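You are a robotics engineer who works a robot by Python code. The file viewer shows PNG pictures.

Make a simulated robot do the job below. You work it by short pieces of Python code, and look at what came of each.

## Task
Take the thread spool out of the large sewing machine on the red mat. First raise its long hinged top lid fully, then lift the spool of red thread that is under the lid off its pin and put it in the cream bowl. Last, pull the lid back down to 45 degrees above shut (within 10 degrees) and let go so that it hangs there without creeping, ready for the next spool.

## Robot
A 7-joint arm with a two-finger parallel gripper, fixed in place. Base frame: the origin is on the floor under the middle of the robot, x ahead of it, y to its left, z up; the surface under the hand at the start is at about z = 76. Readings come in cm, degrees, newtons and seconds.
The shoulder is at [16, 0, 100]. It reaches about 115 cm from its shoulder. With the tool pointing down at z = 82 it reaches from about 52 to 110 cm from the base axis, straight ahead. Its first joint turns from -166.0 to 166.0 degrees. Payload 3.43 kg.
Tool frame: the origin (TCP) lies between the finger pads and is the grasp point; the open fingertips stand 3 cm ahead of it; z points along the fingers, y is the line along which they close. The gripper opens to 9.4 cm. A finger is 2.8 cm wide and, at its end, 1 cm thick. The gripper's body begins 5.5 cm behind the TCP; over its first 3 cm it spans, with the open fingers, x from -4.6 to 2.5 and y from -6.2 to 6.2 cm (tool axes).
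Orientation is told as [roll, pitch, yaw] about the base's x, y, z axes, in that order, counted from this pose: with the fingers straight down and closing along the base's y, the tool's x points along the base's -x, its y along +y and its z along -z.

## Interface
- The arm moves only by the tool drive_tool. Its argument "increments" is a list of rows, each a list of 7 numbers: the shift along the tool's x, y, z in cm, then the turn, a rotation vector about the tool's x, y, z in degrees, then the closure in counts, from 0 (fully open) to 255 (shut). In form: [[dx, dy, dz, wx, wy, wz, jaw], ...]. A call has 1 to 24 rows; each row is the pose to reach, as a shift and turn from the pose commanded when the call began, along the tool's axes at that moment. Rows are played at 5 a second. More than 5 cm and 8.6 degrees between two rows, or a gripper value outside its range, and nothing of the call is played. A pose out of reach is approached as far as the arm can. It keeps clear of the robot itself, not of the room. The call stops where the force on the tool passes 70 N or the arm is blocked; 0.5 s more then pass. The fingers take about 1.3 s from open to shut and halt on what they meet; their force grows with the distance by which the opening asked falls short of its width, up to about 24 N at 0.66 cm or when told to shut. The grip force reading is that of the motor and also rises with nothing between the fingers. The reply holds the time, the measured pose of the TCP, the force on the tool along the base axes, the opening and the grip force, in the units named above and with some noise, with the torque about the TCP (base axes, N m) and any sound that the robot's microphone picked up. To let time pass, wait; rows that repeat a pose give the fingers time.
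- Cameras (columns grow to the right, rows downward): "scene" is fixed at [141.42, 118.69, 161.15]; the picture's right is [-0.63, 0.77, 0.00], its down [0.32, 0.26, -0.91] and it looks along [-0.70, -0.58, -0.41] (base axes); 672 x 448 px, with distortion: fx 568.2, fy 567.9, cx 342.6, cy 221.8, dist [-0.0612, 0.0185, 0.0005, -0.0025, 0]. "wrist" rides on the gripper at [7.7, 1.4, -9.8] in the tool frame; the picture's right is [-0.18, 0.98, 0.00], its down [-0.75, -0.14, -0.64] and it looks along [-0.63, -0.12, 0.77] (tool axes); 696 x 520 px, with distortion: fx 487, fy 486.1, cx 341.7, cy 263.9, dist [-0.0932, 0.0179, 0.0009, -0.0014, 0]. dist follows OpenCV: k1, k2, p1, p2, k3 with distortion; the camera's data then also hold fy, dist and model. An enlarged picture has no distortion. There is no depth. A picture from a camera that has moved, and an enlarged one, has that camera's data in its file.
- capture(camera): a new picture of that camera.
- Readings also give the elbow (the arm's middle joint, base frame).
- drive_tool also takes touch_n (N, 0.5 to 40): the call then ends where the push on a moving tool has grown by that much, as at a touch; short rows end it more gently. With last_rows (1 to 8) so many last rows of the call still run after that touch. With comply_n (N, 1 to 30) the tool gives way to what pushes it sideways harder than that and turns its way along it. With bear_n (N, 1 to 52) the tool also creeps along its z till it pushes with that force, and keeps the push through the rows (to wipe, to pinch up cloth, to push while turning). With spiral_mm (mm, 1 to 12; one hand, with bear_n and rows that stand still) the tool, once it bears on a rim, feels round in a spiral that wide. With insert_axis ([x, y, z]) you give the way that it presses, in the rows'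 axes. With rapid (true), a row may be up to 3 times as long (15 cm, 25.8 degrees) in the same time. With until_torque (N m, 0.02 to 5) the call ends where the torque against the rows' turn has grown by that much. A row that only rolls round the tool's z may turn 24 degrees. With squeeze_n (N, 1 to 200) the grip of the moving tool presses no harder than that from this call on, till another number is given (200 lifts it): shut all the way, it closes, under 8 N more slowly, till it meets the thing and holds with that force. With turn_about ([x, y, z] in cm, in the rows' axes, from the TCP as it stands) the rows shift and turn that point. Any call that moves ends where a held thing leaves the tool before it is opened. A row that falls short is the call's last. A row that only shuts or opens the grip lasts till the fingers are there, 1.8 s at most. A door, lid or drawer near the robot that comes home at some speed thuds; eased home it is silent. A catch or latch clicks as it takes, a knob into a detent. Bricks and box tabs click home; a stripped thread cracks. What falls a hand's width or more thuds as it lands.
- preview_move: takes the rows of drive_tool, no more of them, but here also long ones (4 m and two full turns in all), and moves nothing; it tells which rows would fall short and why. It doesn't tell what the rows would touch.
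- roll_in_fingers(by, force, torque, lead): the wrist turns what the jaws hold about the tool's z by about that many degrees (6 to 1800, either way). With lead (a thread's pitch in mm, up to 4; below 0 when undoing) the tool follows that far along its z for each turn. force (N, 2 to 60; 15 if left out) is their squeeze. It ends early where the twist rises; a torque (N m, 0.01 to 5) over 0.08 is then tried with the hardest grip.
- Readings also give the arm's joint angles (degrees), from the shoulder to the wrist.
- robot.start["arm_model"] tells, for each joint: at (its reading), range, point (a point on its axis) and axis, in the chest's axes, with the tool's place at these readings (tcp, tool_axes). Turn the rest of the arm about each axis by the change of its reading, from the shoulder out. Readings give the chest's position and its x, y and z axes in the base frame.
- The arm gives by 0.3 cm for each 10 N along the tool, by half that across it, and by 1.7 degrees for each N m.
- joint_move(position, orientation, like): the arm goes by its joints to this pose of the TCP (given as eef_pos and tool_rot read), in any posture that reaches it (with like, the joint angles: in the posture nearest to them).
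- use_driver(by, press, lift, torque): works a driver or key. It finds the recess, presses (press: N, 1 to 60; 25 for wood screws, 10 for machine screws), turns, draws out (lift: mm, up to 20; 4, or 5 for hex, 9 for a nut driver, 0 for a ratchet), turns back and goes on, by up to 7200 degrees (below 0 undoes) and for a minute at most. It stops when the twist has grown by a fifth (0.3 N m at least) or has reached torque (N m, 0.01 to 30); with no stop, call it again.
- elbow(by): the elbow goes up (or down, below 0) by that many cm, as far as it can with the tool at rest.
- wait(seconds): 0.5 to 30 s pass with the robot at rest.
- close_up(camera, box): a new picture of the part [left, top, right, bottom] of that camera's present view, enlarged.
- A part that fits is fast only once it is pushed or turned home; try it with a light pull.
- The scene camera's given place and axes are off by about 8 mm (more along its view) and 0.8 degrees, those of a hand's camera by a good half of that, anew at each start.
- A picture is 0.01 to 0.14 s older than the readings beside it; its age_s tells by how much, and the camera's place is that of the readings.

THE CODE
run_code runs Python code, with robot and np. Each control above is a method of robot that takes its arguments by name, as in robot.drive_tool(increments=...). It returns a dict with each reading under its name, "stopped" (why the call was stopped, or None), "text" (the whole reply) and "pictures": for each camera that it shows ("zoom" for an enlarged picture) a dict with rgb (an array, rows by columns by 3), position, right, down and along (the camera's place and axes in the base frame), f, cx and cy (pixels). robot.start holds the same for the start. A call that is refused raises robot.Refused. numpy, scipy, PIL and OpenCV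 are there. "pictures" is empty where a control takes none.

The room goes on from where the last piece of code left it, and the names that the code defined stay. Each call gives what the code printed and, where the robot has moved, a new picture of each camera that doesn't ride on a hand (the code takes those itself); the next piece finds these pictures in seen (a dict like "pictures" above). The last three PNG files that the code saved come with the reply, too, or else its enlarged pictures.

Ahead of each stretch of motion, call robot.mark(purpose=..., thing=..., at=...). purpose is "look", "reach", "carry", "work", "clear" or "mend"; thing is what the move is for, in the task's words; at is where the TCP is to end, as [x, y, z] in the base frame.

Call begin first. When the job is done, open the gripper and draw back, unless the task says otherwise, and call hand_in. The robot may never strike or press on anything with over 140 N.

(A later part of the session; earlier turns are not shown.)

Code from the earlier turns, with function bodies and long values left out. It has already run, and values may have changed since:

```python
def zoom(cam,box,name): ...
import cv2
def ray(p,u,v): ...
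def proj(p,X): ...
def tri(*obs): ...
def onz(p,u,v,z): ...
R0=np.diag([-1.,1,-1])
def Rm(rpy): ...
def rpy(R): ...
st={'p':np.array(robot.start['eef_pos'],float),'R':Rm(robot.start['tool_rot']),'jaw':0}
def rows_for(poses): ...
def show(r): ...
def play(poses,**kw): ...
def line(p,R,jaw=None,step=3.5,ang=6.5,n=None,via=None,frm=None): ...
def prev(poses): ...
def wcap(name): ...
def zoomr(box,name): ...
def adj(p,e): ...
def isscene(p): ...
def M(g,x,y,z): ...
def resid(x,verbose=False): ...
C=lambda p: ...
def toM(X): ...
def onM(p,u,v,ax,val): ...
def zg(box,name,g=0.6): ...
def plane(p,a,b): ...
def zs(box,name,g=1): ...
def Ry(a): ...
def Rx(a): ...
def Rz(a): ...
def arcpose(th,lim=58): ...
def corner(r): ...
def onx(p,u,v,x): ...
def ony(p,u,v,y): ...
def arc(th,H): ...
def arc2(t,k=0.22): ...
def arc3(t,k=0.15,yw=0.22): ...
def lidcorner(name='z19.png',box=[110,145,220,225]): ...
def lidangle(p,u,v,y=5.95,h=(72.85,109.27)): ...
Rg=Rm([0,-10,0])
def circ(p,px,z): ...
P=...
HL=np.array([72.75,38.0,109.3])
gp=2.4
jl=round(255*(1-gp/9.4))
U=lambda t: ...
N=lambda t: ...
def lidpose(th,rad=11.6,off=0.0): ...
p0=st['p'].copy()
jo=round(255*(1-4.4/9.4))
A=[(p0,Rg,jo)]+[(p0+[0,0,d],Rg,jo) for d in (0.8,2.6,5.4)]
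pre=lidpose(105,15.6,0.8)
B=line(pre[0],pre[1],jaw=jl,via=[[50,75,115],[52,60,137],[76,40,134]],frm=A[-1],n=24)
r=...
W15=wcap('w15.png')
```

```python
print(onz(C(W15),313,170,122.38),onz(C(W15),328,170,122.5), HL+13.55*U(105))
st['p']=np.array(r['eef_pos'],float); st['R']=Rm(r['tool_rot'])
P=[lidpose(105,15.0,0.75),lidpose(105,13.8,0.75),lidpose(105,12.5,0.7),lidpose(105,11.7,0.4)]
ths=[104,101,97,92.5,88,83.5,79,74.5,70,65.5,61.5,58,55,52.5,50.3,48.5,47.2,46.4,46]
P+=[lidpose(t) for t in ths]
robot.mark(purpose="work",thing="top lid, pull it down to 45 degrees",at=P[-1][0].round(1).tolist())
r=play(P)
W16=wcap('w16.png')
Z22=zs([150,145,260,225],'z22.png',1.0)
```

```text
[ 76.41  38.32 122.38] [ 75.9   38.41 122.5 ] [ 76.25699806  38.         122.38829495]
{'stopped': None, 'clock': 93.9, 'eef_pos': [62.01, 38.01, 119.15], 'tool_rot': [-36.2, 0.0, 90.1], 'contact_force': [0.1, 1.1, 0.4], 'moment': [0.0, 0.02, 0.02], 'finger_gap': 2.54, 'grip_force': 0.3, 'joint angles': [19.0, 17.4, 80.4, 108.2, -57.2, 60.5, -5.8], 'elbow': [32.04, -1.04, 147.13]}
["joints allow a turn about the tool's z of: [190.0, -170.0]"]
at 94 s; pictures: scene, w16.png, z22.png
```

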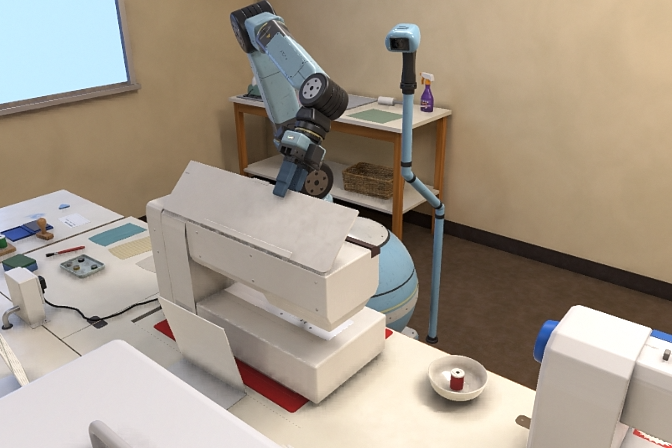

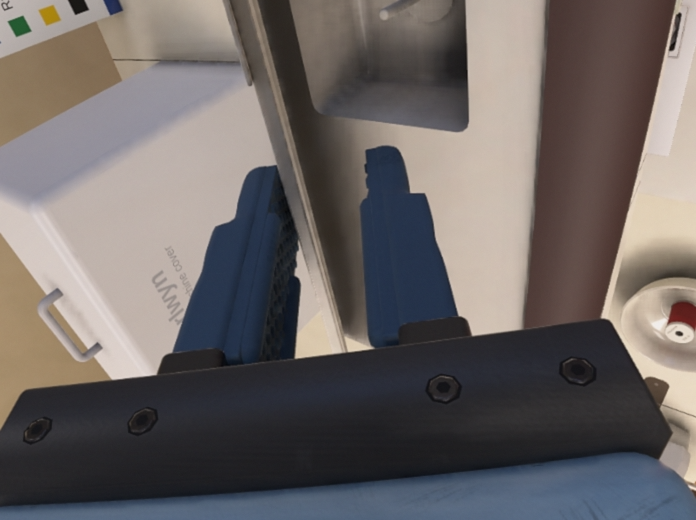

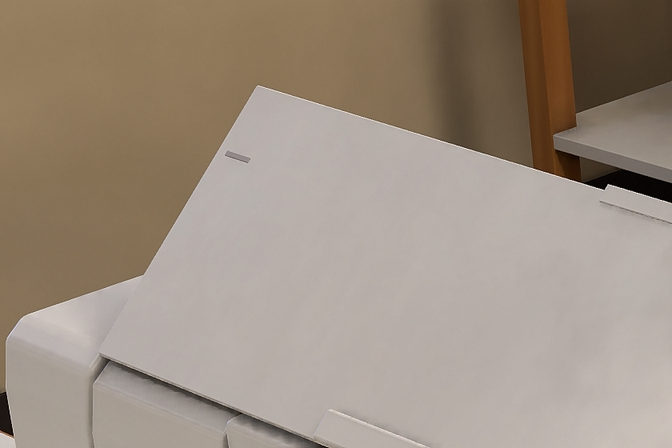

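```python
a=lidangle(Z22,258,86); print(a, 'hinge end',ony(C(Z22),100,352,5.95))
if 41<a[0]<50:
    p0=st['p'].copy(); R1=st['R'].copy()
    goal=p0+13*U(48)+0.6*N(46)
    robot.mark(purpose="clear",thing="top lid",at=goal.round(1).tolist())
    r=play(line(goal,R1,jaw=0,n=9))
    Z23=zs([150,145,260,225],'z23.png',1.0)
    robot.wait(seconds=6)
    Z24=zs([150,145,260,225],'z24.png',1.0)
    g=lambda p:cv2.cvtColor(p['rgb'],cv2.COLOR_RGB2GRAY)[55:183,190:318].astype(np.float32)
    win=cv2.createHanningWindow((128,128),cv2.CV_32F)
    print(cv2.phaseCorrelate(g(Z22),g(Z23),win),cv2.phaseCorrelate(g(Z23),g(Z24),win))
    W17=wcap('w17.png')
    ZB3=zs([400,330,520,410],'zb3.png',1.1)
```

```text
(43.9, 13.51, array([ 63.11,   5.95, 118.63])) hinge end [ 72.76   5.95 109.26]
{'stopped': None, 'clock': 96.8, 'eef_pos': [53.87, 38.03, 129.24], 'tool_rot': [-36.4, 0.1, 90.3], 'contact_force': [1.1, 0.2, -0.5], 'moment': [0.0, 0.02, 0.01], 'finger_gap': 9.18, 'grip_force': 0.1, 'joint angles': [42.1, 13.0, 110.2, 104.0, -48.7, 71.0, -10.5], 'elbow': [25.95, -3.64, 148.86]}
["joints allow a turn about the tool's z of: [190.0, -180.0]"]
((0.5074388758068196, 0.20954026527429903), 0.9380063489079475) ((-0.044226701597949614, 0.027367050138167315), 0.9883318827487528)
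at 103 s; pictures: scene, z24.png, w17.png, zb3.png
```

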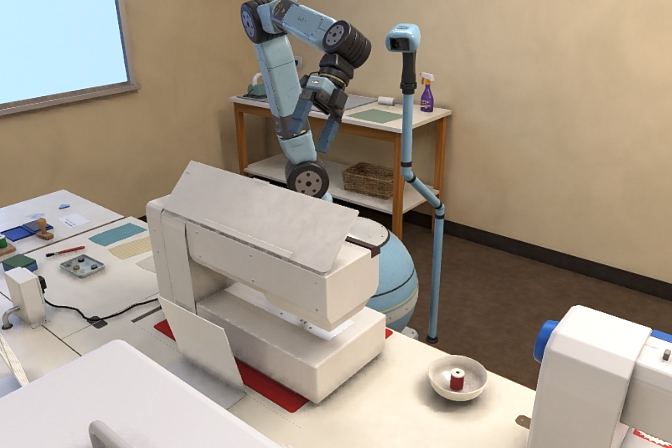

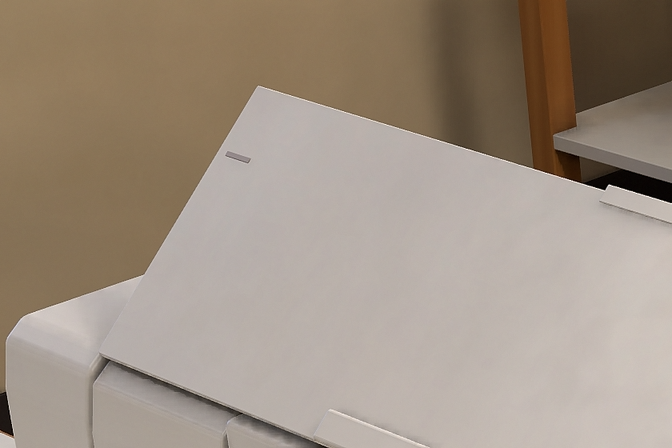

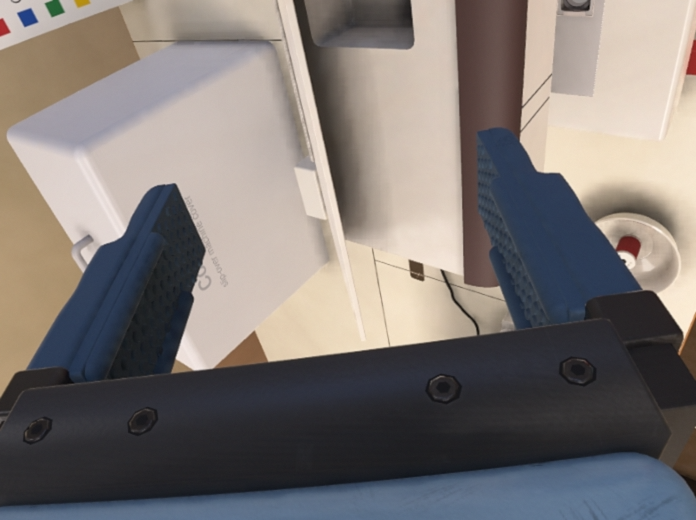

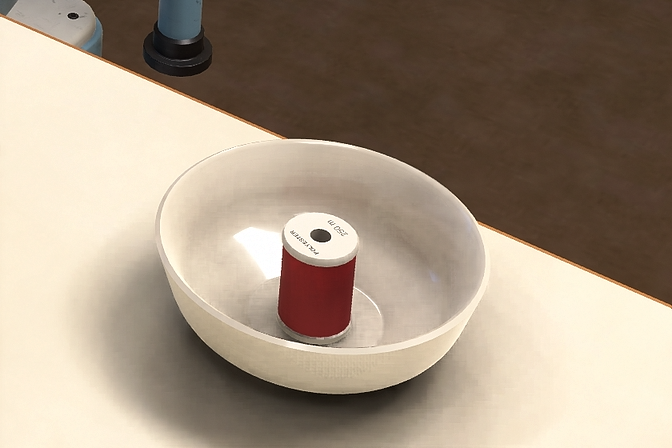

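Request:
hand_in()

```text
Handed in.
```

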